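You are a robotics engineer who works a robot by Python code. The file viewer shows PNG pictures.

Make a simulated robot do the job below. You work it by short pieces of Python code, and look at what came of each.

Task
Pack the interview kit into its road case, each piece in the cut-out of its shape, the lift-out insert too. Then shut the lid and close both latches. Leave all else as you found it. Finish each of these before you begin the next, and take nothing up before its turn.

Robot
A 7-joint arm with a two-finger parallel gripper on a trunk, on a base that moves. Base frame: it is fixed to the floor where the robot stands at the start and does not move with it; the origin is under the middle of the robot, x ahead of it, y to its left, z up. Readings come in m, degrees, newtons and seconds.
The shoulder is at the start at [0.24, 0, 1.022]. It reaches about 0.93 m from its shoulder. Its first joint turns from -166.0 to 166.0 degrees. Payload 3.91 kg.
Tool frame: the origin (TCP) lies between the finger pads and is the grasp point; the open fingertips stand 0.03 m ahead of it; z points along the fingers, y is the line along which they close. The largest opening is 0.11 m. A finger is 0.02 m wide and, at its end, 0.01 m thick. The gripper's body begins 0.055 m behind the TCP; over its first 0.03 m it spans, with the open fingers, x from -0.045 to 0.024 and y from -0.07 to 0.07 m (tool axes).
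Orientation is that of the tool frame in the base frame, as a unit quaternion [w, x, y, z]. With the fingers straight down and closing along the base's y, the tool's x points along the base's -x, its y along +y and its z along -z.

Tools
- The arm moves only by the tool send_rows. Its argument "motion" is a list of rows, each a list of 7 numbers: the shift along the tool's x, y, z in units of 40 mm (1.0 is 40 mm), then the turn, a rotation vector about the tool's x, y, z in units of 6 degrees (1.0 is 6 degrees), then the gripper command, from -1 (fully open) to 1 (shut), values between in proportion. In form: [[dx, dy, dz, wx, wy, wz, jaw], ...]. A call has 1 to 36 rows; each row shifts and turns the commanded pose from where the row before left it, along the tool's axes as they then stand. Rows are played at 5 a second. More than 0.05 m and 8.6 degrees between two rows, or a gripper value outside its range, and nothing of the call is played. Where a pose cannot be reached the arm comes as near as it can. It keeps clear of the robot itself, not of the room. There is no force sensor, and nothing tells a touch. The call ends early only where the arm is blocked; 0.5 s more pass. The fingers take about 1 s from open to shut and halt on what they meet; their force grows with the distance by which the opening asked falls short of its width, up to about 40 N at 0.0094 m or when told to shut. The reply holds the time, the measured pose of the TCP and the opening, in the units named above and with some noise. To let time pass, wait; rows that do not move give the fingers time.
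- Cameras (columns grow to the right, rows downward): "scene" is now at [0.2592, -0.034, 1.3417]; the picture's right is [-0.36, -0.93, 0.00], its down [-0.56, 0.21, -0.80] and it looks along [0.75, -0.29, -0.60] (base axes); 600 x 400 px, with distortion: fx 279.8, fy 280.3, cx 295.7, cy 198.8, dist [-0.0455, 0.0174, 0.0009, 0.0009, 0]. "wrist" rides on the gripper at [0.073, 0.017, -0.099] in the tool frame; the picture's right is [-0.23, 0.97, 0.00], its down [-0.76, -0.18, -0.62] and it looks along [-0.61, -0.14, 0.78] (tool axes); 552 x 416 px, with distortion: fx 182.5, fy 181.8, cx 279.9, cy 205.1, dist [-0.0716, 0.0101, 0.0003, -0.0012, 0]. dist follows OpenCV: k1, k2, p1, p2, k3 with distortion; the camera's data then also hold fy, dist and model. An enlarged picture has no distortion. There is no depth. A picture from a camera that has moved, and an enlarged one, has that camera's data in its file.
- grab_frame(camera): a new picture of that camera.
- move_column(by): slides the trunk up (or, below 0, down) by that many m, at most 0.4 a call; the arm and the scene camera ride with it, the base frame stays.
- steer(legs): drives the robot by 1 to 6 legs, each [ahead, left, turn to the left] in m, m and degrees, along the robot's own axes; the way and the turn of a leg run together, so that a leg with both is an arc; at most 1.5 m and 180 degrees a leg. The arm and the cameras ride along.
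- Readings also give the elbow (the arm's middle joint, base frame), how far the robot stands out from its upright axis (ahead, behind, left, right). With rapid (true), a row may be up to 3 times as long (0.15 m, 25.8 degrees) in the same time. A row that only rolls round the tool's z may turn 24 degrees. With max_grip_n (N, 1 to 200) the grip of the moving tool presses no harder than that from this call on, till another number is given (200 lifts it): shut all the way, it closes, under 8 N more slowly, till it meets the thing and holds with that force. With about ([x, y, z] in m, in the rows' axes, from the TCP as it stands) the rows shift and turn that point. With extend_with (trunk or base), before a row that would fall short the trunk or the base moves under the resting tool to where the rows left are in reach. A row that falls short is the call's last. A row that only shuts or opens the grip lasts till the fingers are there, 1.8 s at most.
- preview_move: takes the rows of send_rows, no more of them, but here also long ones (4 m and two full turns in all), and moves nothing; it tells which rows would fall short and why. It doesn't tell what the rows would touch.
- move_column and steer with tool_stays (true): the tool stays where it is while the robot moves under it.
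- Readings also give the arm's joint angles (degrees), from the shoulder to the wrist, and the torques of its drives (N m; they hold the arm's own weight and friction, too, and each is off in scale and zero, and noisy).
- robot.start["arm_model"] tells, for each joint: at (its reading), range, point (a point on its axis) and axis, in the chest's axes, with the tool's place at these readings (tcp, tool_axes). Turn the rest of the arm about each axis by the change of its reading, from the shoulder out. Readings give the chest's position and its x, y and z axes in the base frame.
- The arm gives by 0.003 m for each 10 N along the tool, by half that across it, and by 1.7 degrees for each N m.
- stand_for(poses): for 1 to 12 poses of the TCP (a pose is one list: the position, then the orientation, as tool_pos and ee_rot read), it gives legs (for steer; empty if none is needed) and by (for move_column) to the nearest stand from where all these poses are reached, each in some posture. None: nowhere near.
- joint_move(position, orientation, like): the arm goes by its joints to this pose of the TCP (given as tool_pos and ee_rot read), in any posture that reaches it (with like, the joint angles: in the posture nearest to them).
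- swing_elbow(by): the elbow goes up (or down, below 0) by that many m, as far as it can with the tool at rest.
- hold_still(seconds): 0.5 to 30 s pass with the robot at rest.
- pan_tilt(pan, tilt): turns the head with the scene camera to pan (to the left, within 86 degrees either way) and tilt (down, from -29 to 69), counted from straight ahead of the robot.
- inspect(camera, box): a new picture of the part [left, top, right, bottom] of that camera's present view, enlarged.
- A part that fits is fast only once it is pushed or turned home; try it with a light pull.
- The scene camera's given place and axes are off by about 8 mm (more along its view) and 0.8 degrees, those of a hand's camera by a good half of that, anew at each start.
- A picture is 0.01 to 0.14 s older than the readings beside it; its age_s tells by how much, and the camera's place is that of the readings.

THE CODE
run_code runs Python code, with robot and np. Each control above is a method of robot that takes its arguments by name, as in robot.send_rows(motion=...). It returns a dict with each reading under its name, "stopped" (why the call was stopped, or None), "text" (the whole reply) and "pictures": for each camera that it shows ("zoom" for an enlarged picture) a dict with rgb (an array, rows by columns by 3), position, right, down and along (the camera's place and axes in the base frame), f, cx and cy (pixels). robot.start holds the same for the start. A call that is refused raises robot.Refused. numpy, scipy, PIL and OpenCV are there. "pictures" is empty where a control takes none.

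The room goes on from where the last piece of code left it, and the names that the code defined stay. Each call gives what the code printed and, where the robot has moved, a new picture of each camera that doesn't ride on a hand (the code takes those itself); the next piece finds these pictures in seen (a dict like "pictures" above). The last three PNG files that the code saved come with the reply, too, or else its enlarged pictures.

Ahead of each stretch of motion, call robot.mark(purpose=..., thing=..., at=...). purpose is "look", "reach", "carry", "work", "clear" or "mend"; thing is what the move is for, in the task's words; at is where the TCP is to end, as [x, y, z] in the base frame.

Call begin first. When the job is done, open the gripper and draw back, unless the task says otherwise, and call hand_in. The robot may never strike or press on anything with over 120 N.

Request:
begin()

```text
The code runs in /workdir/runs/start0.
time: 0.0
tool_pos: [0.3688, -0.5212, 0.929]
ee_rot: [0.0, 0.0, 1.0, 0.0]
width: 0.1102
joint angles: [28.7, 103.6, 86.5, 92.6, 76.2, 92.7, 58.0]
joint torques: [0.36, 17.88, -9.04, -0.54, -0.15, 0.05, -0.01]
elbow: [0.5293, -0.1994, 1.1103]
trunk travel left (down, up): [-0.537, 0.146]
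robot x, y, heading: [-0.002, 0.0012, 0.1]
stands out: [0.601, 0.34, 0.34, 0.591]
chest position: [0.1408, -0.0007, 1.0211]
chest axes: [[1.0, 0.0, 0.0], [0.0, 1.0, 0.0], [0.0, 0.0, 1.0]]
head pan, tilt: [-20.9, 36.6]
at 0 s; pictures: scene
```

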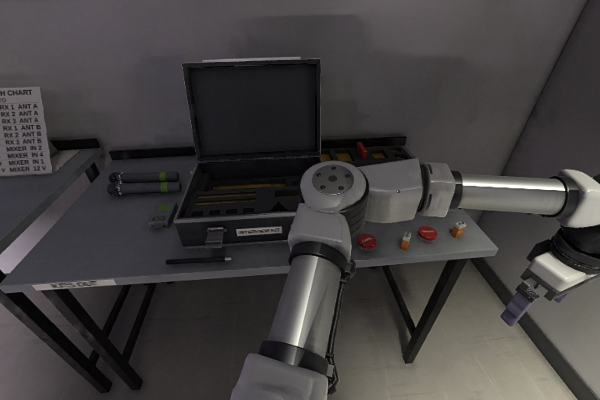

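```python
import json
print({k:v for k,v in robot.start.items() if k not in ('pictures','text')})
from PIL import Image
def save(p,name):
    Image.fromarray(np.asarray(p['rgb']).astype('uint8')).save(name)
r=robot.inspect(camera='scene',box=[80,130,260,290]); save(r['pictures']['zoom'],'a.png'); print(r['text']); print({k:v for k,v in r['pictures']['zoom'].items() if k!='rgb'}, r['pictures']['zoom']['rgb'].shape)
r=robot.inspect(camera='scene',box=[170,130,350,260]); save(r['pictures']['zoom'],'b.png')
r=robot.inspect(camera='scene',box=[310,120,500,270]); save(r['pictures']['zoom'],'c.png')
```

```text
{'stopped': None, 'time': 0.0, 'tool_pos': [0.3688, -0.5212, 0.929], 'ee_rot': [0.0, 0.0, 1.0, 0.0], 'width': 0.1102, 'joint angles': [28.7, 103.6, 86.5, 92.6, 76.2, 92.7, 58.0], 'joint torques': [0.36, 17.88, -9.04, -0.54, -0.15, 0.05, -0.01], 'elbow': [0.5293, -0.1994, 1.1103], 'trunk travel left (down, up)': [-0.537, 0.146], 'robot x, y, heading': [-0.002, 0.0012, 0.1], 'stands out': [0.601, 0.34, 0.34, 0.591], 'chest position': [0.1408, -0.0007, 1.0211], 'chest axes': [[1.0, 0.0, 0.0], [0.0, 1.0, 0.0], [0.0, 0.0, 1.0]], 'head pan, tilt': [-20.9, 36.6], 'arm_model': {'at': [28.67, 103.6, 86.53, 92.61, 76.24, 92.73, 58.01], 'range': [[-164.0, 164.0], [-66.0, 124.0], [-147.0, 147.0], [2.0, 147.0], [-164.0, 164.0], [-115.0, 115.0], [-172.0, 172.0]], 'point': [[0.1, 0.0, 0.1], [0.1, 0.0, 0.0], [0.1921, -0.0504, 0.0254], [0.3897, -0.1985, 0.0867], [0.3579, -0.3139, 0.1006], [0.2283, -0.5212, 0.1124], [0.2282, -0.5212, 0.0424]], 'axis': [[0.0, 0.0, -1.0], [-0.4797, -0.8774, 0.0], [0.8528, -0.4663, 0.2351], [0.1768, -0.1657, -0.9702], [-0.5297, -0.8468, 0.0481], [0.8478, -0.5303, -0.0001], [-0.0003, -0.0003, -1.0]], 'slides': [False, False, False, False, False, False, False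], 'tcp': [0.2282, -0.5213, -0.0926], 'tool_axes': [[-1.0, 0.0006, 0.0003], [0.0006, 1.0, -0.0003], [-0.0003, -0.0003, -1.0]]}}
2.42 times; it has an f, cx and cy of its own
{'position': array([ 0.2592, -0.034 ,  1.3417]), 'right': array([-0.3566, -0.9343,  0.    ]), 'down': array([-0.5576,  0.2128, -0.8024]), 'along': array([ 0.7496, -0.2861, -0.5969]), 'f': 676.1, 'cx': 610.5, 'cy': 170.6, 'age_s': 0.094} (396, 600, 3)
at 0 s; pictures: a.png, b.png, c.png
```

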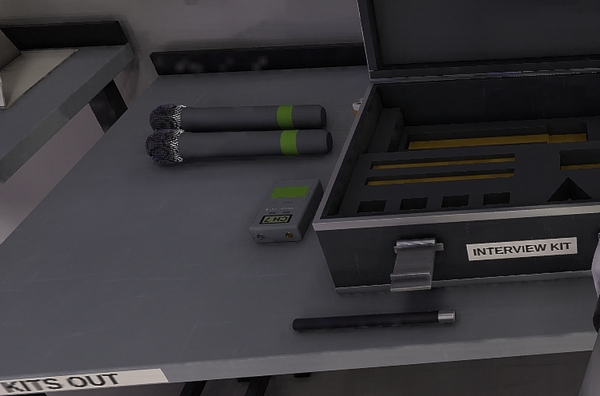

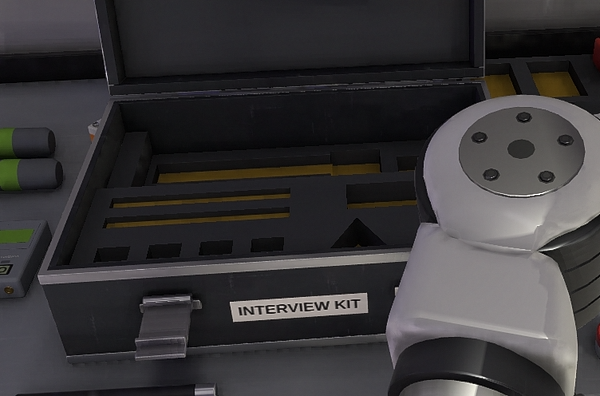

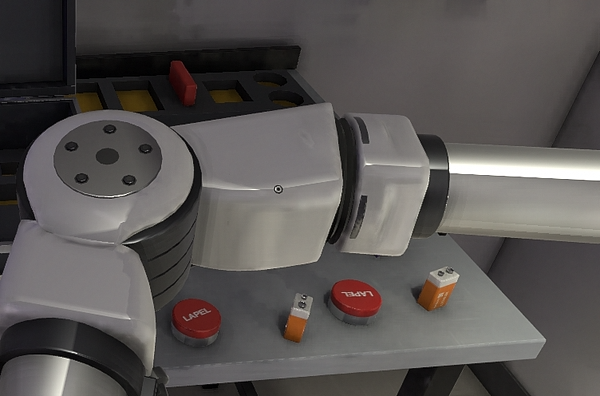

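```python
r=robot.grab_frame(camera='wrist'); W0=r['pictures']['wrist']; save(W0,'a.png'); print({k:v for k,v in W0.items() if k!='rgb'})
r=robot.grab_frame(camera='scene'); S0=r['pictures']['scene']; print({k:v for k,v in S0.items() if k!='rgb'})
r=robot.inspect(camera='scene',box=[0,70,150,200]); save(r['pictures']['zoom'],'b.png')
r=robot.inspect(camera='scene',box=[170,40,350,170]); save(r['pictures']['zoom'],'c.png')
```

```text
{'position': array([ 0.2951, -0.5045,  1.0277]), 'right': array([ 0.2283,  0.9736, -0.0023]), 'down': array([ 0.7619, -0.1773,  0.6229]), 'along': array([ 0.6061, -0.144 , -0.7823]), 'f': 182.5, 'cx': 279.9, 'cy': 205.1, 'fy': 181.8, 'dist': array([-0.0716,  0.0101,  0.0003, -0.0012,  0.    ]), 'model': 'radial', 'age_s': 0.081}
{'position': array([ 0.2592, -0.034 ,  1.3417]), 'right': array([-0.3566, -0.9343,  0.    ]), 'down': array([-0.5576,  0.2128, -0.8024]), 'along': array([ 0.7496, -0.2861, -0.5969]), 'f': 279.8, 'cx': 295.7, 'cy': 198.8, 'fy': 280.3, 'dist': array([-0.0455,  0.0174,  0.0009,  0.0009,  0.    ]), 'model': 'radial', 'age_s': 0.094}
at 0 s; pictures: a.png, b.png, c.png
```

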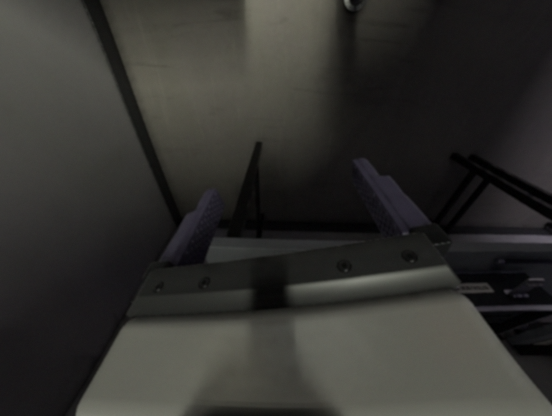

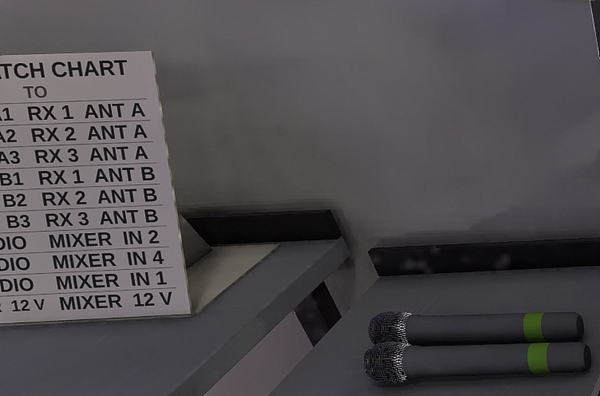

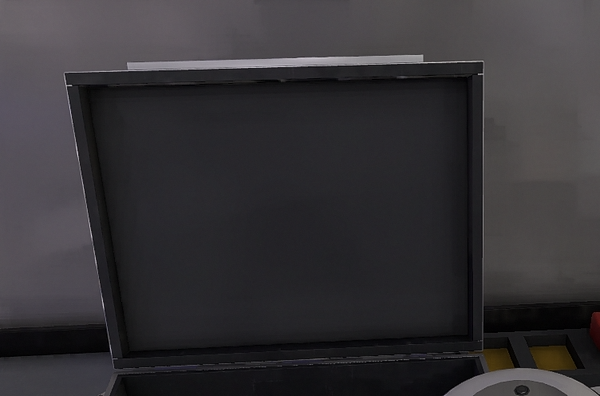

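```python
import cv2
from scipy.spatial.transform import Rotation as Rot
def K_of(p): return np.array([[p['f'],0,p['cx']],[0,p.get('fy',p['f']),p['cy']],[0,0,1.]])
def Rm(p):
    M=np.array([p['right'],p['down'],p['along']]).T
    u,s,vt=np.linalg.svd(M); return u@vt
def ray(p,uv):
    uv=np.array(uv,float).reshape(-1,1,2)
    d=np.array(p.get('dist',np.zeros(5)),float)
    n=cv2.undistortPointsIter(uv,K_of(p),d,None,None,(3,100,1e-9)).reshape(-1,2)
    v=np.c_[n,np.ones(len(n))]@Rm(p).T
    return v/np.linalg.norm(v,axis=1)[:,None]
def onz(p,uv,z):
    v=ray(p,uv); o=np.array(p['position'])
    t=(z-o[2])/v[:,2]
    return np.squeeze(o+v*t[:,None])
def proj(p,P):
    P=np.array(P,float).reshape(-1,3)
    c=(P-np.array(p['position']))@Rm(p)
    d=np.array(p.get('dist',np.zeros(5)),float)
    uv,_=cv2.projectPoints(c,np.zeros(3),np.zeros(3),K_of(p),d)
    return np.squeeze(uv)
def tri(obs):
    A=np.zeros((3,3));b=np.zeros(3)
    for p,uv in obs:
        v=ray(p,uv)[0];M=np.eye(3)-np.outer(v,v);A+=M;b+=M@np.array(p['position'])
    X=np.linalg.solve(A,b)
    return X,[np.round(proj(p,X)-np.array(uv),1) for p,uv in obs]
np.set_printoptions(precision=4,suppress=True,linewidth=160)
for z in (0.70,0.75,0.8):
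    print(z); print(onz(S0,[(2,287),(497,249),(407,146),(110,160),(183,246),(150,182),(160,213),(197,260),(367,240),(457,228),(362,152)],z))
# floor
print(onz(S0,[(407,362),(135,387),(105,391)],0))
```

```text
0.7
[[ 0.9754  0.5624  0.7   ]
 [ 0.5934 -0.8389  0.7   ]
 [ 1.2884 -1.0463  0.7   ]
 [ 1.68    0.3862  0.7   ]
 [ 0.9595  0.0796  0.7   ]
 [ 1.3972  0.193   0.7   ]
 [ 1.1608  0.1502  0.7   ]
 [ 0.8848  0.0431  0.7   ]
 [ 0.7764 -0.4768  0.7   ]
 [ 0.7141 -0.7959  0.7   ]
 [ 1.3117 -0.7889  0.7   ]]
0.75
[[ 0.9196  0.5159  0.75  ]
 [ 0.5674 -0.7762  0.75  ]
 [ 1.2082 -0.9674  0.75  ]
 [ 1.5693  0.3534  0.75  ]
 [ 0.9049  0.0707  0.75  ]
 [ 1.3085  0.1753  0.75  ]
 [ 1.0906  0.1358  0.75  ]
 [ 0.836   0.0371  0.75  ]
 [ 0.7361 -0.4423  0.75  ]
 [ 0.6786 -0.7366  0.75  ]
 [ 1.2297 -0.7301  0.75  ]]
0.8
[[ 0.8638  0.4695  0.8   ]
 [ 0.5413 -0.7135  0.8   ]
 [ 1.128  -0.8885  0.8   ]
 [ 1.4586  0.3207  0.8   ]
 [ 0.8504  0.0619  0.8   ]
 [ 1.2198  0.1576  0.8   ]
 [ 1.0203  0.1215  0.8   ]
 [ 0.7873  0.0311  0.8   ]
 [ 0.6958 -0.4078  0.8   ]
 [ 0.6432 -0.6772  0.8   ]
 [ 1.1477 -0.6713  0.8   ]]
[[ 0.6041 -0.7073  0.    ]
 [ 0.9321  0.4467  0.    ]
 [ 0.9601  0.5661  0.    ]]
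at 0 s; pictures: none, as the robot has not moved
```

```python
import time,datetime
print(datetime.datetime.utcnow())
def mosaic(cam,box,Z=4):
    r=robot.grab_frame(camera=cam); p=r['pictures'][cam]
    H,W=p['rgb'].shape[:2]
    l,t,rr,b=box
    pts=np.array([(l,t),(rr,t),(l,b),(rr,b),((l+rr)/2,t),((l+rr)/2,b),(l,(t+b)/2),(rr,(t+b)/2)],float).reshape(-1,1,2)
    n=cv2.undistortPoints(pts,K_of(p),np.array(p['dist'],float)).reshape(-1,2)
    F=p['f']*Z
    lo=n.min(0)*F;hi=n.max(0)*F
    Wc,Hc=int(hi[0]-lo[0]),int(hi[1]-lo[1])
    out=dict(f=F,cx=-lo[0],cy=-lo[1],cam=cam)
    acc=np.zeros((Hc,Wc,3),np.float32);wt=np.zeros((Hc,Wc),np.float32)
    tw,th=W/Z*0.9,H/Z*0.9
    nx=int(np.ceil((rr-l)/tw));ny=int(np.ceil((b-t)/th))
    poses=[];ref=None
    for j in range(ny):
        for i in range(nx):
            cx=l+(i+.5)*(rr-l)/nx;cy=t+(j+.5)*(b-t)/ny
            bx=[max(0,cx-W/Z/2),max(0,cy-H/Z/2),min(W,cx+W/Z/2),min(H,cy+H/Z/2)]
            z=robot.inspect(camera=cam,box=[int(round(x)) for x in bx])['pictures']['zoom']
            poses.append(np.r_[z['position'],z['right'],z['down'],z['along']])
            s=F/z['f']
            M=np.array([[s,0,out['cx']-s*z['cx']],[0,s,out['cy']-s*z['cy']]])
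            h,w=z['rgb'].shape[:2]
            ww=np.minimum.outer(np.minimum(np.arange(h),np.arange(h)[::-1]),np.minimum(np.arange(w),np.arange(w)[::-1])).astype(np.float32).clip(0,20)
            im=cv2.warpAffine(z['rgb'].astype(np.float32),M,(Wc,Hc),flags=cv2.INTER_CUBIC,borderMode=cv2.BORDER_REPLICATE);w2=cv2.warpAffine(ww,M,(Wc,Hc))
            acc+=im*w2[...,None];wt+=w2
    out['rgb']=(acc/np.maximum(wt,1e-6)[...,None]).clip(0,255).astype('uint8')
    m=np.mean(poses,0);out.update(position=m[:3],right=m[3:6],down=m[6:9],along=m[9:12],spread=np.std(poses,0))
    out['read']={k:v for k,v in r.items() if k not in('pictures','text')}
    return out
def show(p,name,box=None,s=1,g=0.7,grid=0,pts=None,lines=None):
    im=np.asarray(p['rgb'] if isinstance(p,dict) else p)
    if box is None: box=[0,0,im.shape[1],im.shape[0]]
    l,t,r,b=[int(x) for x in box]
    M=np.array([[s,0,-l*s],[0,s,-t*s]],float)
    im=cv2.warpAffine(im,M,(int((r-l)*s),int((b-t)*s)),flags=cv2.INTER_CUBIC if s>=1 else cv2.INTER_AREA)
    im=np.ascontiguousarray((255*(im/255.)**g).astype('uint8'))
    if grid:
        for x in range(-(-l//grid)*grid,r,grid):
            cv2.line(im,(int((x-l)*s),0),(int((x-l)*s),8),(0,255,255),1);cv2.putText(im,str(x),(int((x-l)*s)+2,18),0,0.4,(0,255,255),1)
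            for y in range(-(-t//grid)*grid,b,grid): cv2.circle(im,(int((x-l)*s),int((y-t)*s)),1,(0,255,255),-1)
        for y in range(-(-t//grid)*grid,b,grid):
            cv2.line(im,(0,int((y-t)*s)),(8,int((y-t)*s)),(0,255,255),1);cv2.putText(im,str(y),(10,int((y-t)*s)+4),0,0.4,(0,255,255),1)
    if pts is not None:
        for q in np.array(pts).reshape(-1,2): cv2.drawMarker(im,(int(round((q[0]-l)*s)),int(round((q[1]-t)*s))),(255,0,255),cv2.MARKER_CROSS,9,1)
    if lines is not None:
        for L in lines:
            L=((np.array(L).reshape(-1,2)-[l,t])*s*16).round().astype(np.int32)
            cv2.polylines(im,[L],False,(0,255,0),1,cv2.LINE_AA,4)
    Image.fromarray(im).save(name)
t0=time.time()
M0=mosaic('scene',[0,40,520,310],Z=5)
print(time.time()-t0,M0['rgb'].shape,M0['spread'],M0['read']['time'])
show(M0,'a.png',[400,450,1750,1250],1,grid=100)
show(M0,'b.png',[1500,400,2700,1250],1,grid=100)
```

```text
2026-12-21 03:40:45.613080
Traceback (most recent call last):
  File "code4", line 55, in <module>
    print(time.time()-t0,M0['rgb'].shape,M0['spread'],M0['read']['time'])
                                                      ~~~~~~~~~~^^^^^^^^
KeyError: 'time'
at 0 s; pictures: 027_zoom.png, 028_zoom.png, 029_zoom.png
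```

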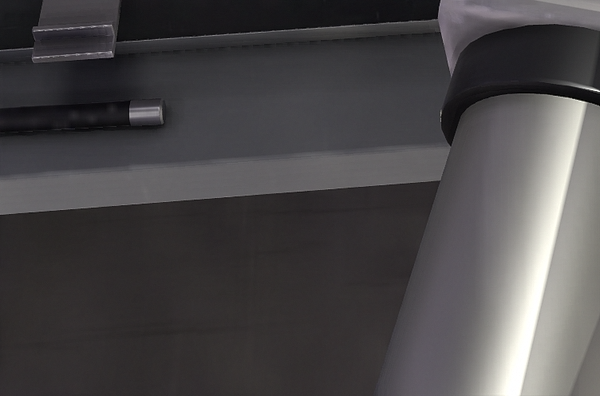

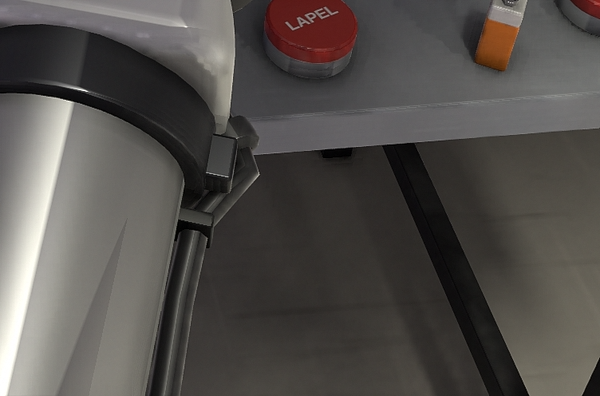

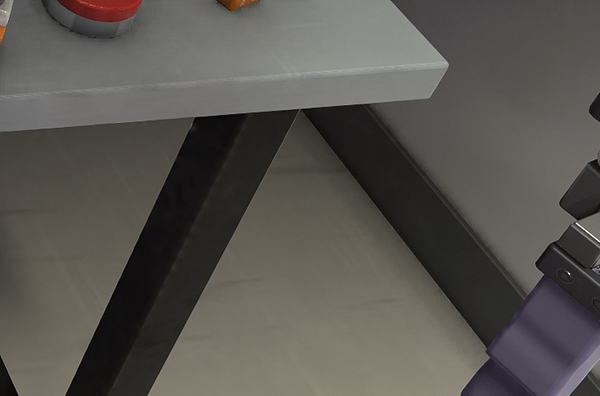

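```python
print(M0['rgb'].shape,M0['spread'],M0['read'],time.time()-t0)
show(M0,'a.png',[450,450,1800,1250],1,grid=100)
show(M0,'b.png',[1500,400,2700,1250],1,grid=100)
```

```text
(1391, 2681, 3) [0. 0. 0. 0. 0. 0. 0. 0. 0. 0. 0. 0.] {'stopped': None, 'taken': ''} 32.017314195632935
at 0 s; pictures: a.png, b.png
```

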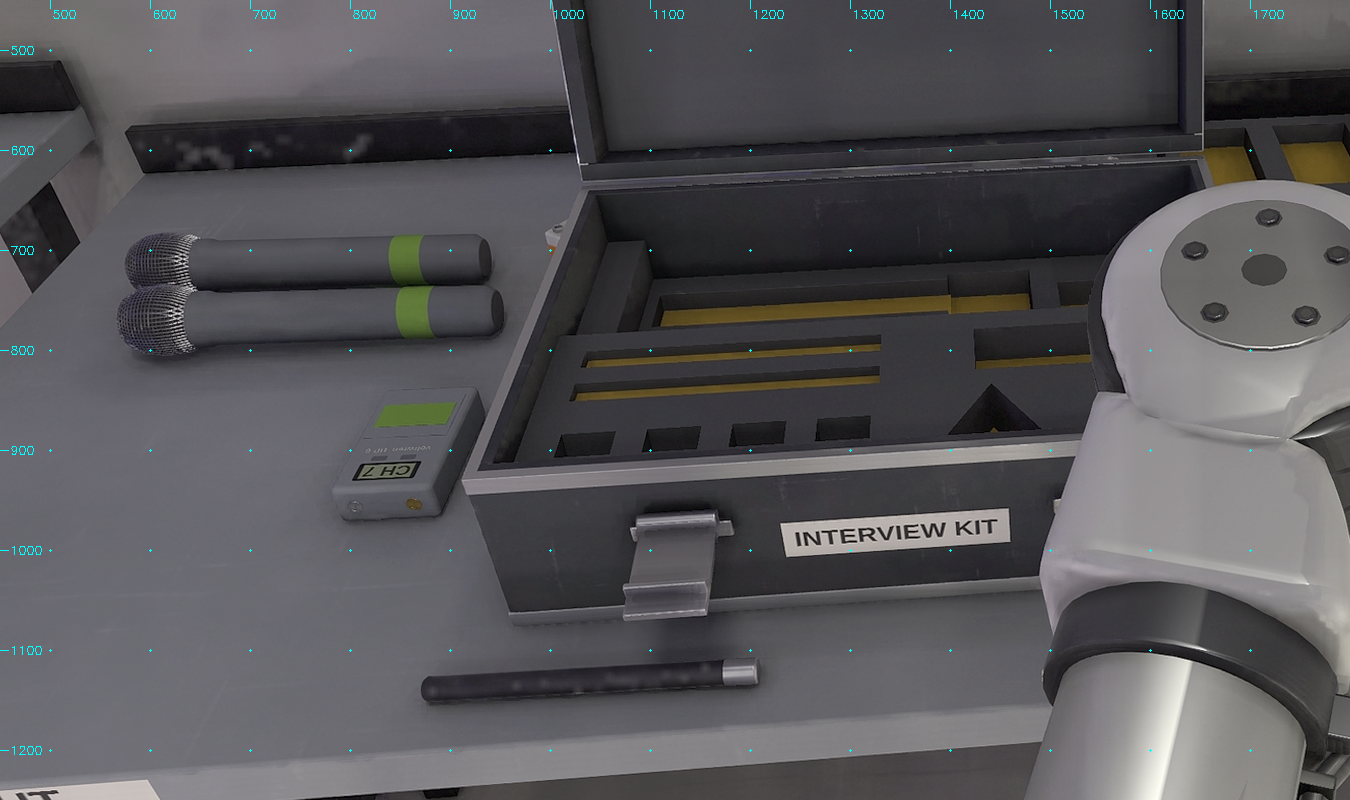

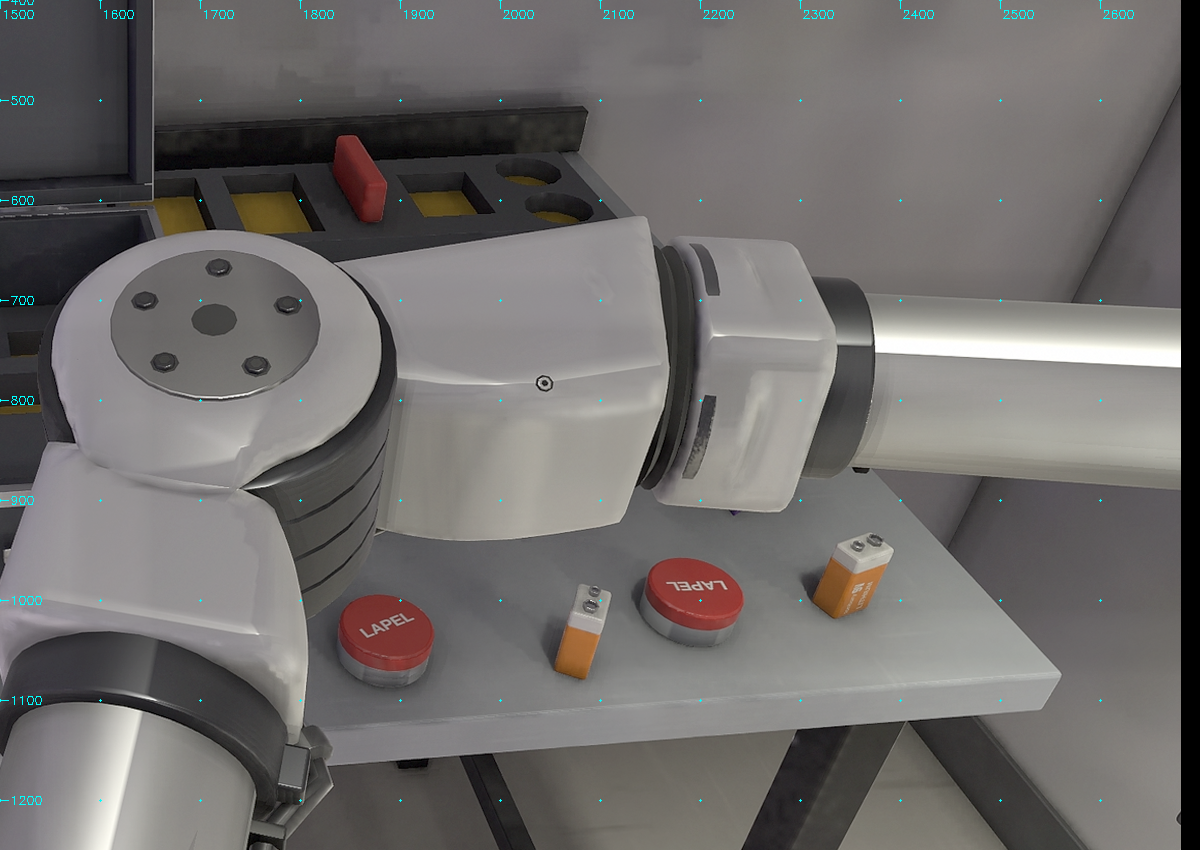

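```python
LAST={}
def keep(r):
    LAST.update({k:v for k,v in r.items() if k not in('pictures','text')}); return r
def brief(r=None):
    r=r or LAST
    print({k:r.get(k) for k in ('stopped','time','tool_pos','ee_rot','width','joint angles','elbow','robot x, y, heading','chest position')})
keep(robot.start)
TH=np.radians(-15.3)
def leg_to(x,y,h):
    x0,y0,h0=LAST['robot x, y, heading']; a=np.radians(h0); th=np.radians(h-h0)
    d=np.array([[np.cos(a),np.sin(a)],[-np.sin(a),np.cos(a)]])@np.array([x-x0,y-y0])
    if abs(th)>1e-6:
        V=np.array([[np.sin(th),-(1-np.cos(th))],[1-np.cos(th),np.sin(th)]])/th; d=np.linalg.solve(V,d)
    return [float(d[0]),float(d[1]),float(h-h0)]
def T2B(p):
    c,s=np.cos(TH),np.sin(TH); return np.array(p,float)@np.array([[c,s,0],[-s,c,0],[0,0,1]])
def B2T(p):
    c,s=np.cos(TH),np.sin(TH); return np.array(p,float)@np.array([[c,-s,0],[s,c,0],[0,0,1]])
g=T2B([0.39,0.27,0]); L=leg_to(g[0],g[1],-15.3); print(g,L)
robot.mark(purpose='reach',thing='handheld microphone',at=[float(x) for x in T2B([0.39+0.369,0.27-0.521,1.05])])
r=keep(robot.move_column(by=0.12)); brief()
r=keep(robot.steer(legs=[L])); brief()
r=keep(robot.pan_tilt(pan=-5,tilt=50)); print(r['text'])
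```

```text
[0.4474 0.1575 0.    ] [0.426082261056197, 0.21503259707774647, -15.4]
{'stopped': None, 'time': 2.1, 'tool_pos': [0.3686, -0.5207, 1.0488], 'ee_rot': [0.0, 0.0, 1.0, 0.0], 'width': 0.1102, 'joint angles': [28.7, 103.6, 86.5, 92.6, 76.3, 92.8, 58.0], 'elbow': [0.5327, -0.2007, 1.2265], 'robot x, y, heading': [-0.002, 0.0012, 0.1], 'chest position': [0.1404, -0.0002, 1.1411]}
{'stopped': None, 'time': 5.1, 'tool_pos': [0.6716, -0.4436, 1.0489], 'ee_rot': [0.0, 0.131, 0.991, 0.001], 'width': 0.1102, 'joint angles': [28.7, 103.6, 86.5, 92.6, 76.2, 92.8, 58.0], 'elbow': [0.9126, -0.1752, 1.2288], 'robot x, y, heading': [0.4514, 0.1612, -15.0], 'chest position': [0.5864, 0.12, 1.141]}
time: 6.2
tool_pos: [0.6716, -0.4431, 1.0484]
ee_rot: [0.0, 0.131, 0.991, 0.001]
width: 0.1102
joint angles: [28.7, 103.6, 86.5, 92.6, 76.2, 92.8, 58.0]
joint torques: [0.81, 18.12, -8.99, -0.69, -0.1, 0.03, -0.1]
elbow: [0.9126, -0.1752, 1.2288]
trunk travel left (down, up): [-0.656, 0.027]
robot x, y, heading: [0.4548, 0.1574, -15.0]
stands out: [0.601, 0.34, 0.34, 0.591]
chest position: [0.5889, 0.1192, 1.1417]
chest axes: [[0.9655, -0.2605, 0.0], [0.2605, 0.9655, 0.0], [0.0, 0.0, 1.0]]
head pan, tilt: [-5.0, 50.1]
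at 6 s; pictures: scene
```

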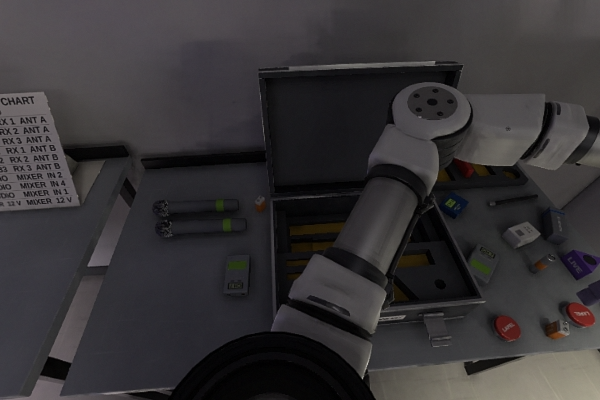

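```python
M1=mosaic('scene',[50,50,600,400],Z=5)
print(M1['rgb'].shape,M1['position'],M1['spread'])
show(M1,'a.png',[300,450,1700,1500],1,grid=100)
show(M1,'b.png',[1700,450,2900,1600],1,grid=100)
show(M1,'c.png',None,0.45,grid=200)
```

```text
(1801, 2833, 3) [0.6952 0.0832 1.4396] [0. 0. 0. 0. 0. 0. 0. 0. 0. 0. 0. 0.]
at 6 s; pictures: a.png, b.png, c.png
```

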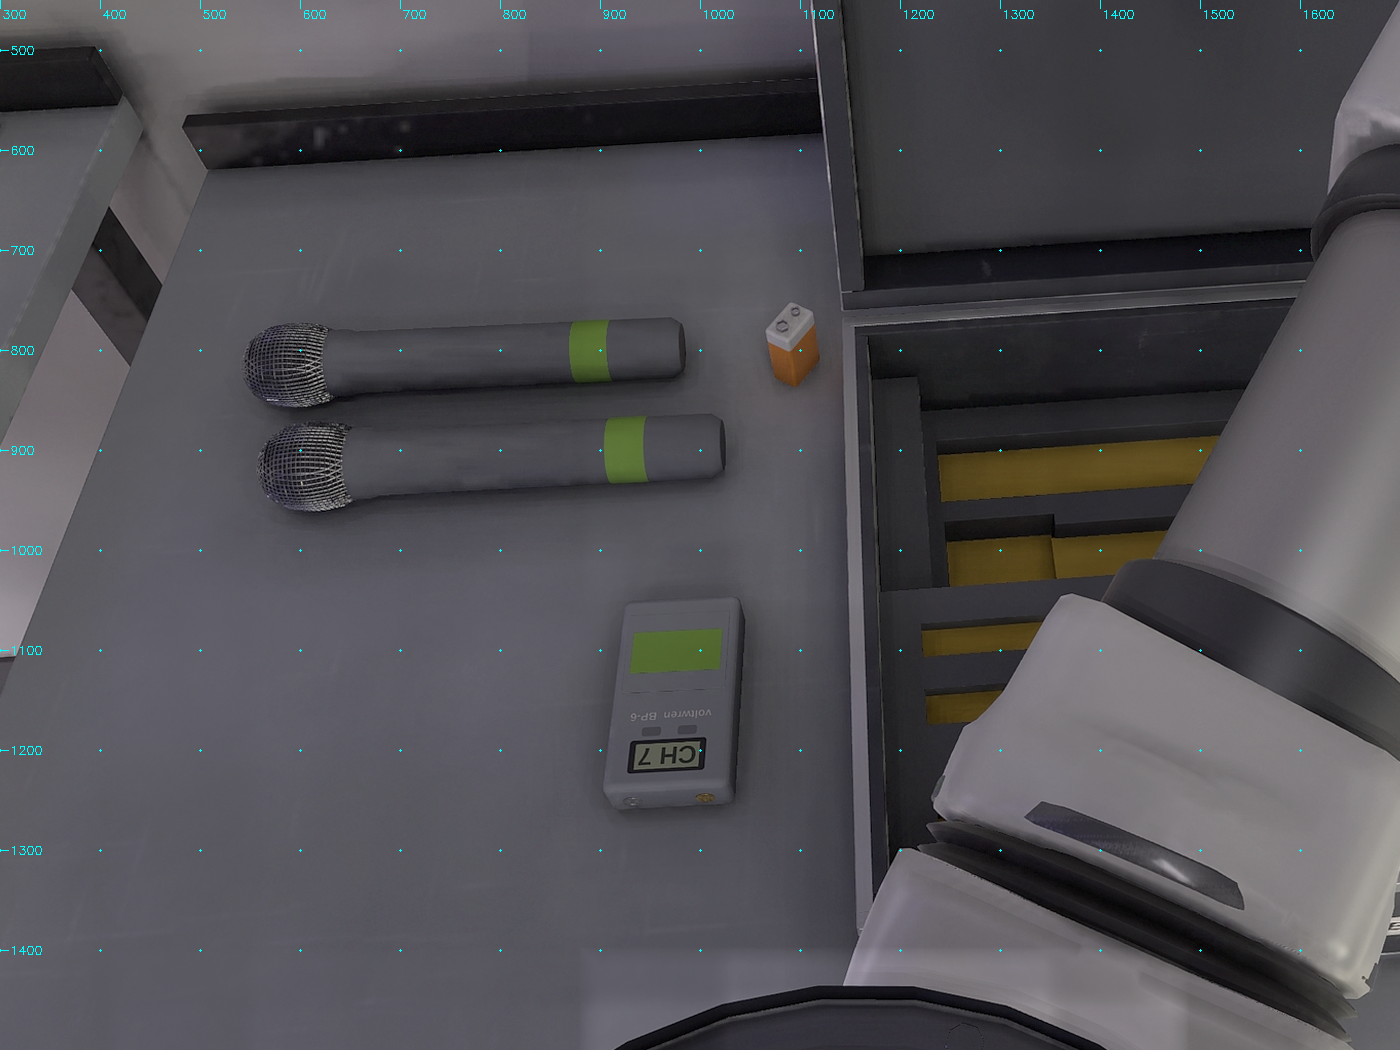

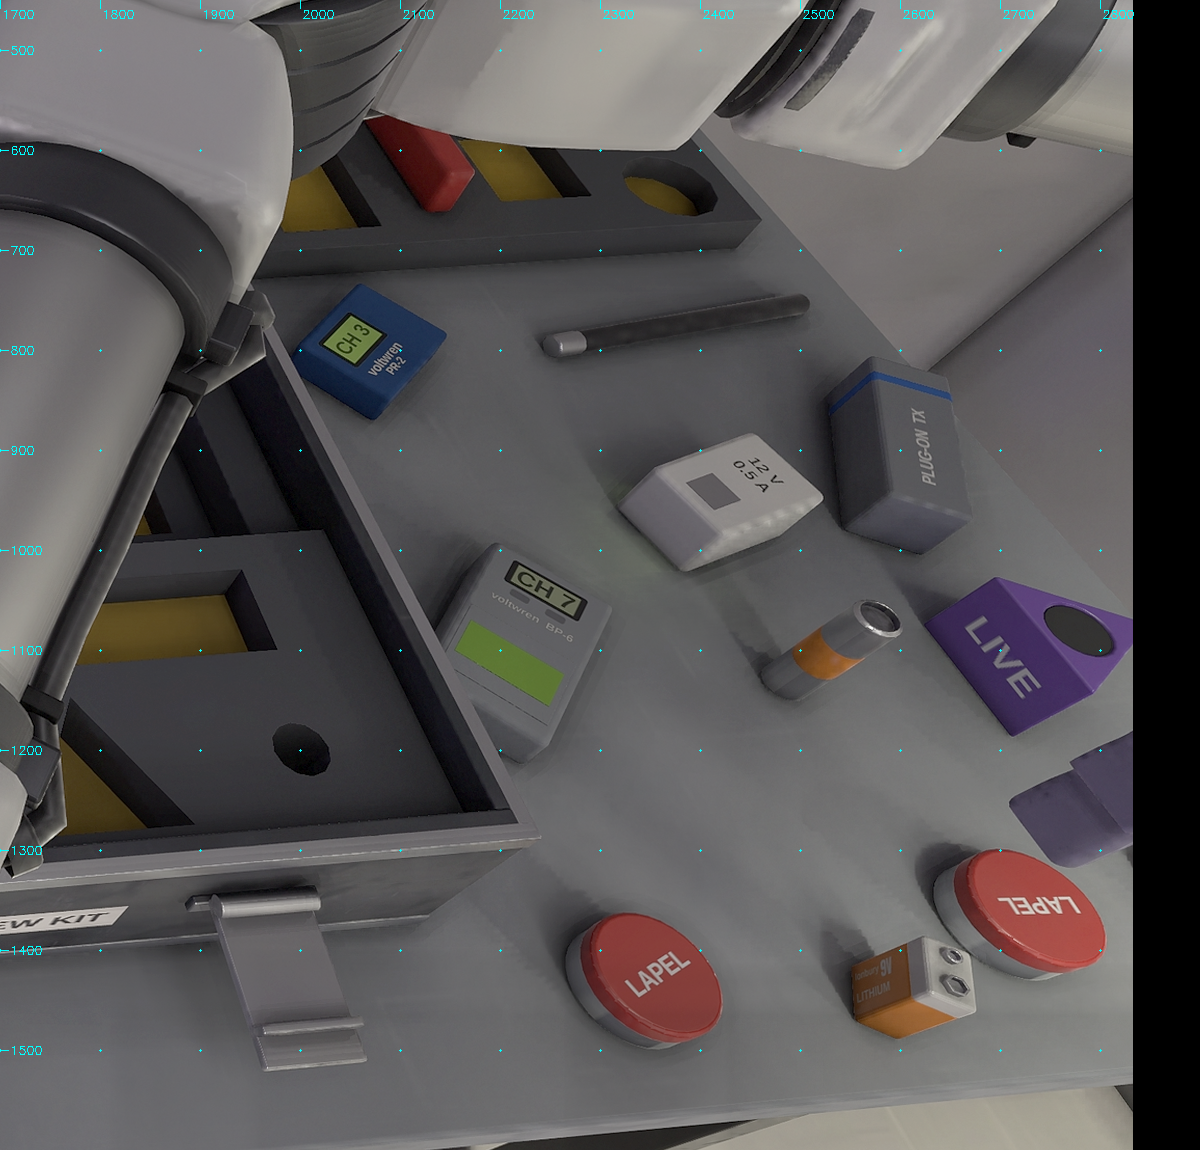

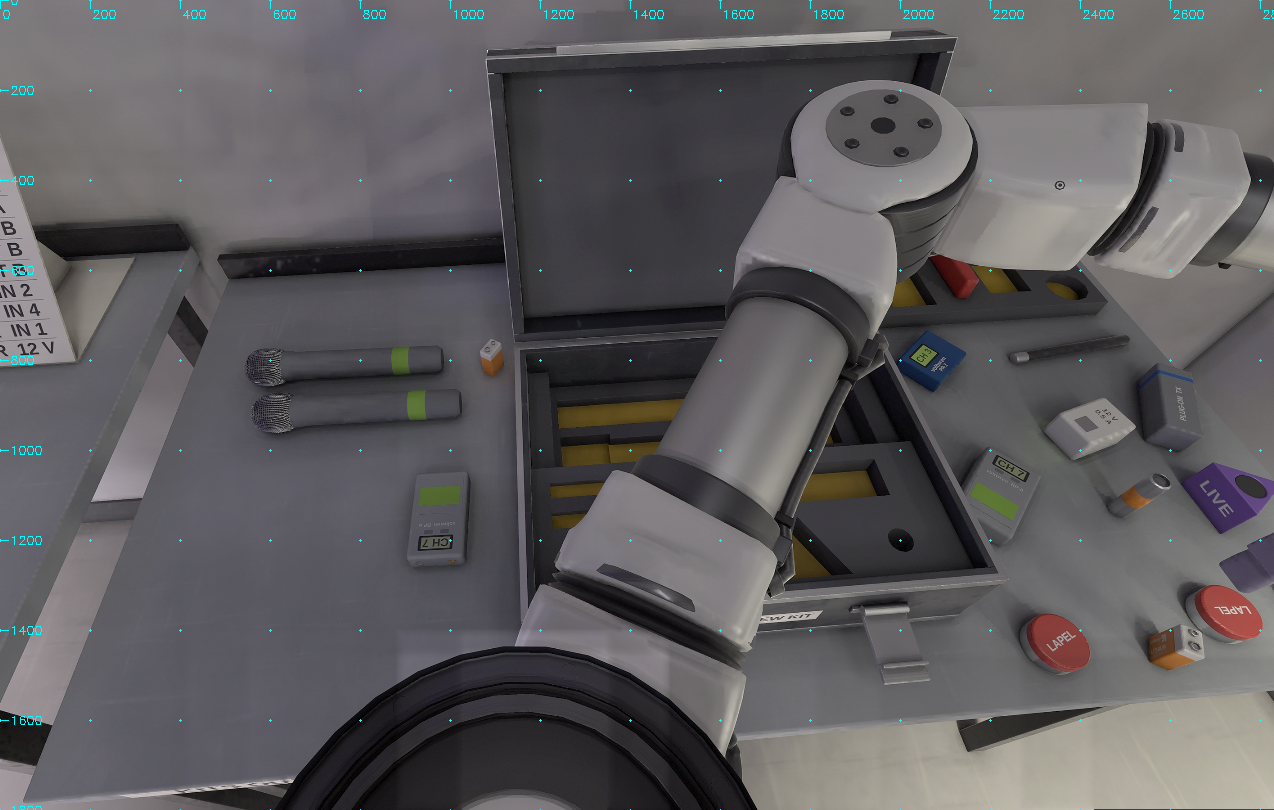

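```python
pairs={'tabBL':((596,624),(508,619)),'caseBL':((1033,639),(1145,766)),'gold':((864,954),(1005,1247)),'ant1BL':((1036,802),(1220,1073)),'tin1':((1885,1030),(2351,1426)),'term':((2090,1005),(2656,1436)),'tin2':((2195,990),(2730,1361)),'ledgeB':((1094,690),(1218,827)),'slotBL':((1110,746),(1238,884)),'railTL':((576,580),(483,572))}
for k,(a,b) in pairs.items():
    X,e=tri([(M0,a),(M1,b)]); print(k,X,B2T(X),e)
print({k:v for k,v in M1.items() if k!='rgb'})
print(robot.grab_frame(camera='scene')['pictures']['scene']['position'])
r=keep(robot.hold_still(seconds=0.5)) if False else None
W1=mosaic('wrist',[0,0,552,416],Z=2.5); show(W1,'a.png',None,0.6,g=0.6); print({k:v for k,v in W1.items() if k!='rgb'})
```

```text
tabBL [1.5382 0.3366 0.7607] [1.3948 0.7305 0.7607] [array([-2.6,  0.6]), array([ 2.9, -1. ])]
caseBL [ 1.1659 -0.0179  0.871 ] [1.1293 0.2904 0.871 ] [array([ 0.9, -0.6]), array([-1.1,  0.8])]
gold [0.9749 0.1141 0.785 ] [0.9103 0.3673 0.785 ] [array([-1.2,  0.5]), array([ 1.3, -0.8])]
ant1BL [ 0.9898 -0.0004  0.8564] [0.9548 0.2608 0.8564] [array([-0.4,  0.2]), array([ 0.4, -0.3])]
tin1 [ 0.6939 -0.4065  0.801 ] [ 0.7766 -0.209   0.801 ] [array([ 1.7, -1.6]), array([-2.6,  1.6])]
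term [ 0.6485 -0.497   0.8298] [ 0.7567 -0.3082  0.8298] [array([ 2.1, -2.1]), array([-3.8,  1.9])]
tin2 [ 0.6574 -0.5825  0.8031] [ 0.7878 -0.3884  0.8031] [array([ 1.2, -1.2]), array([-2.2,  1.1])]
ledgeB [ 1.1376 -0.0488  0.8393] [1.1102 0.2531 0.8393] [array([ 0., -0.]), array([-0.,  0.])]
slotBL [ 1.1222 -0.0527  0.8029] [1.0963 0.2453 0.8029] [array([ 2.2, -1.4]), array([-2.5,  1.9])]
railTL [1.5421 0.3372 0.8008] [1.3985 0.7322 0.8008] [array([-1.8,  0.4]), array([ 2. , -0.7])]
{'f': 1399.0, 'cx': np.float64(1270.309932075568), 'cy': np.float64(768.5276875937569), 'cam': 'scene', 'position': array([0.6952, 0.0832, 1.4396]), 'right': array([-0.3441, -0.9389,  0.    ]), 'down': array([-0.7202,  0.264 , -0.6415]), 'along': array([ 0.6024, -0.2208, -0.7671]), 'spread': array([0., 0., 0., 0., 0., 0., 0., 0., 0., 0., 0., 0.]), 'read': {'stopped': None, 'taken': ''}}
[0.6952 0.0832 1.4396]
{'f': 456.25, 'cx': np.float64(793.2594493806439), 'cy': np.float64(586.6027819317603), 'cam': 'wrist', 'position': array([ 0.6067, -0.408 ,  1.1475]), 'right': array([0.4759, 0.8794, 0.0002]), 'down': array([ 0.6881, -0.3726,  0.6226]), 'along': array([ 0.5477, -0.2962, -0.7825]), 'spread': array([0., 0., 0., 0., 0., 0., 0., 0., 0., 0., 0., 0.]), 'read': {'stopped': None, 'taken': ''}}
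at 6 s; pictures: a.png
```

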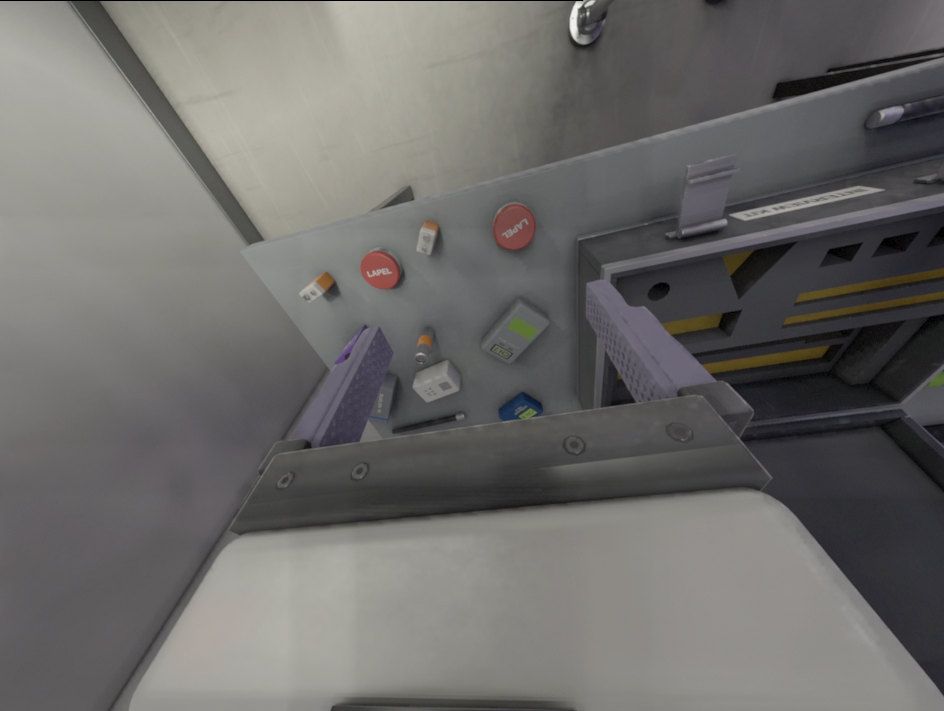

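```python
R0=np.array([[-1,0,0],[0,1,0],[0,0,-1.]])
def Rz(a): return Rot.from_euler('z',a,degrees=True).as_matrix()
def q2R(q): return Rot.from_quat([q[1],q[2],q[3],q[0]]).as_matrix()
def R2q(R):
    q=Rot.from_matrix(R).as_quat(); return [float(q[3]),float(q[0]),float(q[1]),float(q[2])]
def RT(s): return Rot.from_rotvec([s[4],s[5],0],degrees=True).as_matrix()@Rz(s[3])@R0   # tool axes in table frame
def s2pose(s): return T2B(s[:3]), Rz(np.degrees(TH))@RT(s)
def pose2s(p,R,yaw_near):
    Rt=Rz(-np.degrees(TH))@R; z=-Rt[:,2]; ax=np.cross([0,0,1],z); n=np.linalg.norm(ax)
    rv=ax/n*np.degrees(np.arctan2(n,z[2])) if n>1e-9 else np.zeros(3)
    Y=Rot.from_rotvec(rv,degrees=True).as_matrix().T@Rt@R0.T
    y=np.degrees(np.arctan2(Y[1,0],Y[0,0])); y=yaw_near+(y-yaw_near+180)%360-180
    return np.r_[B2T(p),y,rv[:2]]
ST=dict(yaw=0.,w=0.11,cmd=None)
def meas():
    return pose2s(LAST['tool_pos'],q2R(LAST['ee_rot']),ST['yaw'])
def cur():
    return np.r_[meas(),ST['w']]
def K(v=None,u=None,z=None,yaw=None,a=None,b=None,w=None,sp=0.046,r=0.04):
    return dict(s=[v,u,z,yaw,a,b,w],sp=sp,r=r)
def plan(keys,start=None,wmax=8.2,acc=0.022):
    P=[np.array(cur() if start is None else start,float)]
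    for k in keys: P.append(np.array([P[-1][i] if x is None else x for i,x in enumerate(k['s'])],float))
    def dist(a,b):
        return max(np.linalg.norm(a[:3]-b[:3]),np.degrees(Rot.from_matrix(RT(a).T@RT(b)).magnitude())*0.046/wmax if abs(a[3]-b[3])<170 else abs(a[3]-b[3])*0.046/wmax,1e-6)
    D=[dist(P[i],P[i+1]) for i in range(len(keys))]
    pts=[P[0]];sp=[keys[0]['sp']]
    def line(a,b,s):
        n=max(2,int(dist(a,b)/0.001))
        for t in np.linspace(0,1,n+1)[1:]: pts.append(a+(b-a)*t);sp.append(s)
    for i,k in enumerate(keys):
        if i<len(keys)-1 and k['r']>0:
            f0=min(k['r']/max(np.linalg.norm(P[i+1][:3]-P[i][:3]),1e-6),0.5 if i>0 else 0.9);f1=min(k['r']/max(np.linalg.norm(P[i+2][:3]-P[i+1][:3]),1e-6),0.5)
            a=P[i+1]+(P[i]-P[i+1])*f0;b=P[i+1]+(P[i+2]-P[i+1])*f1
            line(pts[-1],a,k['sp']); n=max(6,int((D[i]*f0+D[i+1]*f1)/0.001))
            for t in np.linspace(0,1,n+1)[1:]:
                pts.append((1-t)**2*a+2*t*(1-t)*P[i+1]+t*t*b);sp.append(k['sp']*(1-t)+keys[i+1]['sp']*t)
        else:
            line(pts[-1],P[i+1],k['sp'])
            if i<len(keys)-1: sp[-1]=min(sp[-1],0.006)
    pts=np.array(pts);sp=np.array(sp,float)
    ds=np.array([dist(pts[i],pts[i+1]) for i in range(len(pts)-1)])
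    vv=sp.copy();vv[0]=min(vv[0],0.006);vv[-1]=min(vv[-1],0.004)
    for i in range(len(ds)): vv[i+1]=min(vv[i+1],np.sqrt(vv[i]**2+2*acc*ds[i]))
    for i in range(len(ds)-1,-1,-1): vv[i]=min(vv[i],np.sqrt(vv[i+1]**2+2*acc*ds[i]))
    t=np.r_[0,np.cumsum(ds/((vv[1:]+vv[:-1])/2))]
    n=max(1,int(np.ceil(t[-1]))); tt=np.linspace(0,t[-1],n+1)
    return np.array([np.interp(tt,t,pts[:,j]) for j in range(7)]).T
def rows_of(S):
    rows=[]
    for a,b in zip(S[:-1],S[1:]):
        Ra,Rb=RT(a),RT(b)
        rows.append([float(x) for x in np.r_[Ra.T@(b[:3]-a[:3])/0.04,Rot.from_matrix(Ra.T@Rb).as_rotvec(degrees=True)/6,np.clip(1-2*b[6]/0.11,-1,1)]])
    return rows
LOG=[]
def run(S,extra=0,**kw):
    rows=rows_of(S)
    rows+= [[0,0,0,0,0,0,rows[-1][6]]]*extra
    nch=int(np.ceil(len(rows)/36)); sz=int(np.ceil(len(rows)/nch))
    for i in range(0,len(rows),sz):
        r=keep(robot.send_rows(motion=rows[i:i+sz],**kw))
        j=min(i+sz,len(S)-1); ST['yaw']=S[j][3];ST['w']=S[j][6];ST['cmd']=S[j].copy()
        if r['stopped']: print('STOPPED',r['stopped']); break
    m=meas(); LOG.append((S[-1].copy(),m,dict(LAST)))
    print('t',r['time'],'rows',len(rows),'at',m,'err mm',np.round((m[:3]-S[-1][:3])*1000,1),'deg',np.round(m[3:]-S[-1][3:6],2),'width',r['width'],'\n  q',r['joint angles'],'elbow',B2T(r['elbow']),'tau',r['joint torques'])
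    return r
def prev(S):
    rows=rows_of(S)
    if len(rows)>36: rows=rows_of(S[np.unique(np.linspace(0,len(S)-1,37).round().astype(int))])
    r=robot.preview_move(motion=rows); print(len(S)-1,'rows:',r['text']); return r
def go(keys,extra=0,start=None,**kw): return run(plan(keys,start=start),extra,**kw)
def mark(purpose,thing,p): robot.mark(purpose=purpose,thing=thing,at=[round(float(x),4) for x in T2B(p[:3])])
AM=robot.start['arm_model']
def fk(q):
    T=np.eye(4);pts=[];axs=[]
    for i in range(7):
        p=np.array(AM['point'][i]);a=np.array(AM['axis'][i],float);a/=np.linalg.norm(a)
        pts.append(T[:3,:3]@p+T[:3,3]);axs.append(T[:3,:3]@a)
        R=Rot.from_rotvec(a*np.radians(q[i]-AM['at'][i])).as_matrix();Ti=np.eye(4);Ti[:3,:3]=R;Ti[:3,3]=p-R@p;T=T@Ti
    return T[:3,:3]@np.array(AM['tcp'])+T[:3,3],T[:3,:3]@np.array(AM['tool_axes']).T,np.array(pts),np.array(axs)
print(cur())
print(B2T(onz(M1,[(558,917),(1025,895),(543,815),(985,797)],0.79)))
S=plan([K(0.88,0.02,1.04,35),K(1.03,0.50,0.98,90),K(z=0.92)])
r=prev(S); print({k:v for k,v in r.items() if k not in ('text','pictures')})
```

```text
[ 0.7647 -0.2502  1.0484  0.2395  0.1136  0.0155  0.11  ]
[[1.1161 0.6216 0.79  ]
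 [1.1091 0.3633 0.79  ]
 [1.1905 0.6478 0.79  ]
 [1.1823 0.389  0.79  ]]
21 rows: every row is in reach
{'stopped': None, 'every row is in reach': ''}
at 6 s; pictures: scene
```

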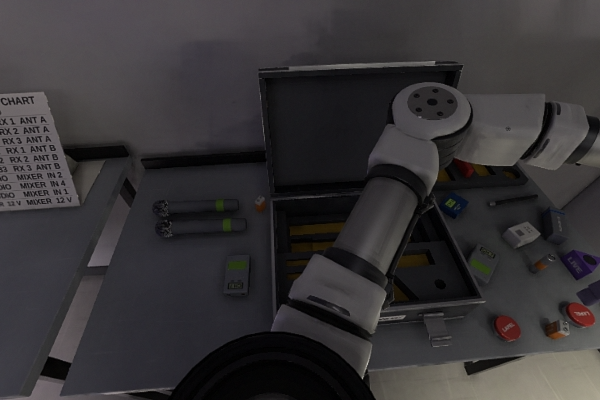

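```python
mark('reach','handheld microphone',[1.113,0.49,0.82])
go([K(0.90,0.03,1.03,35,0,0,0.09)])
W2=mosaic('wrist',[0,0,552,270],Z=4); show(W2,'a.png',None,0.6,g=0.6,grid=200)
M2=mosaic('scene',[100,50,600,400],Z=5); show(M2,'b.png',None,0.5,grid=200)
```

```text
t 8.4 rows 9 at [ 0.9015  0.0301  1.0288 34.7519 -0.1591 -0.2007] err mm [ 1.5  0.1 -1.2] deg [-0.25 -0.16 -0.2 ] width 0.0902 
  q [-24.7, 102.5, 79.5, 129.6, 74.0, 89.9, 39.4] elbow [0.969  0.3885 1.2258] tau [0.63, 12.65, -7.76, -0.73, -0.23, 0.05, 0.09]
at 8 s; pictures: scene, a.png, b.png
```

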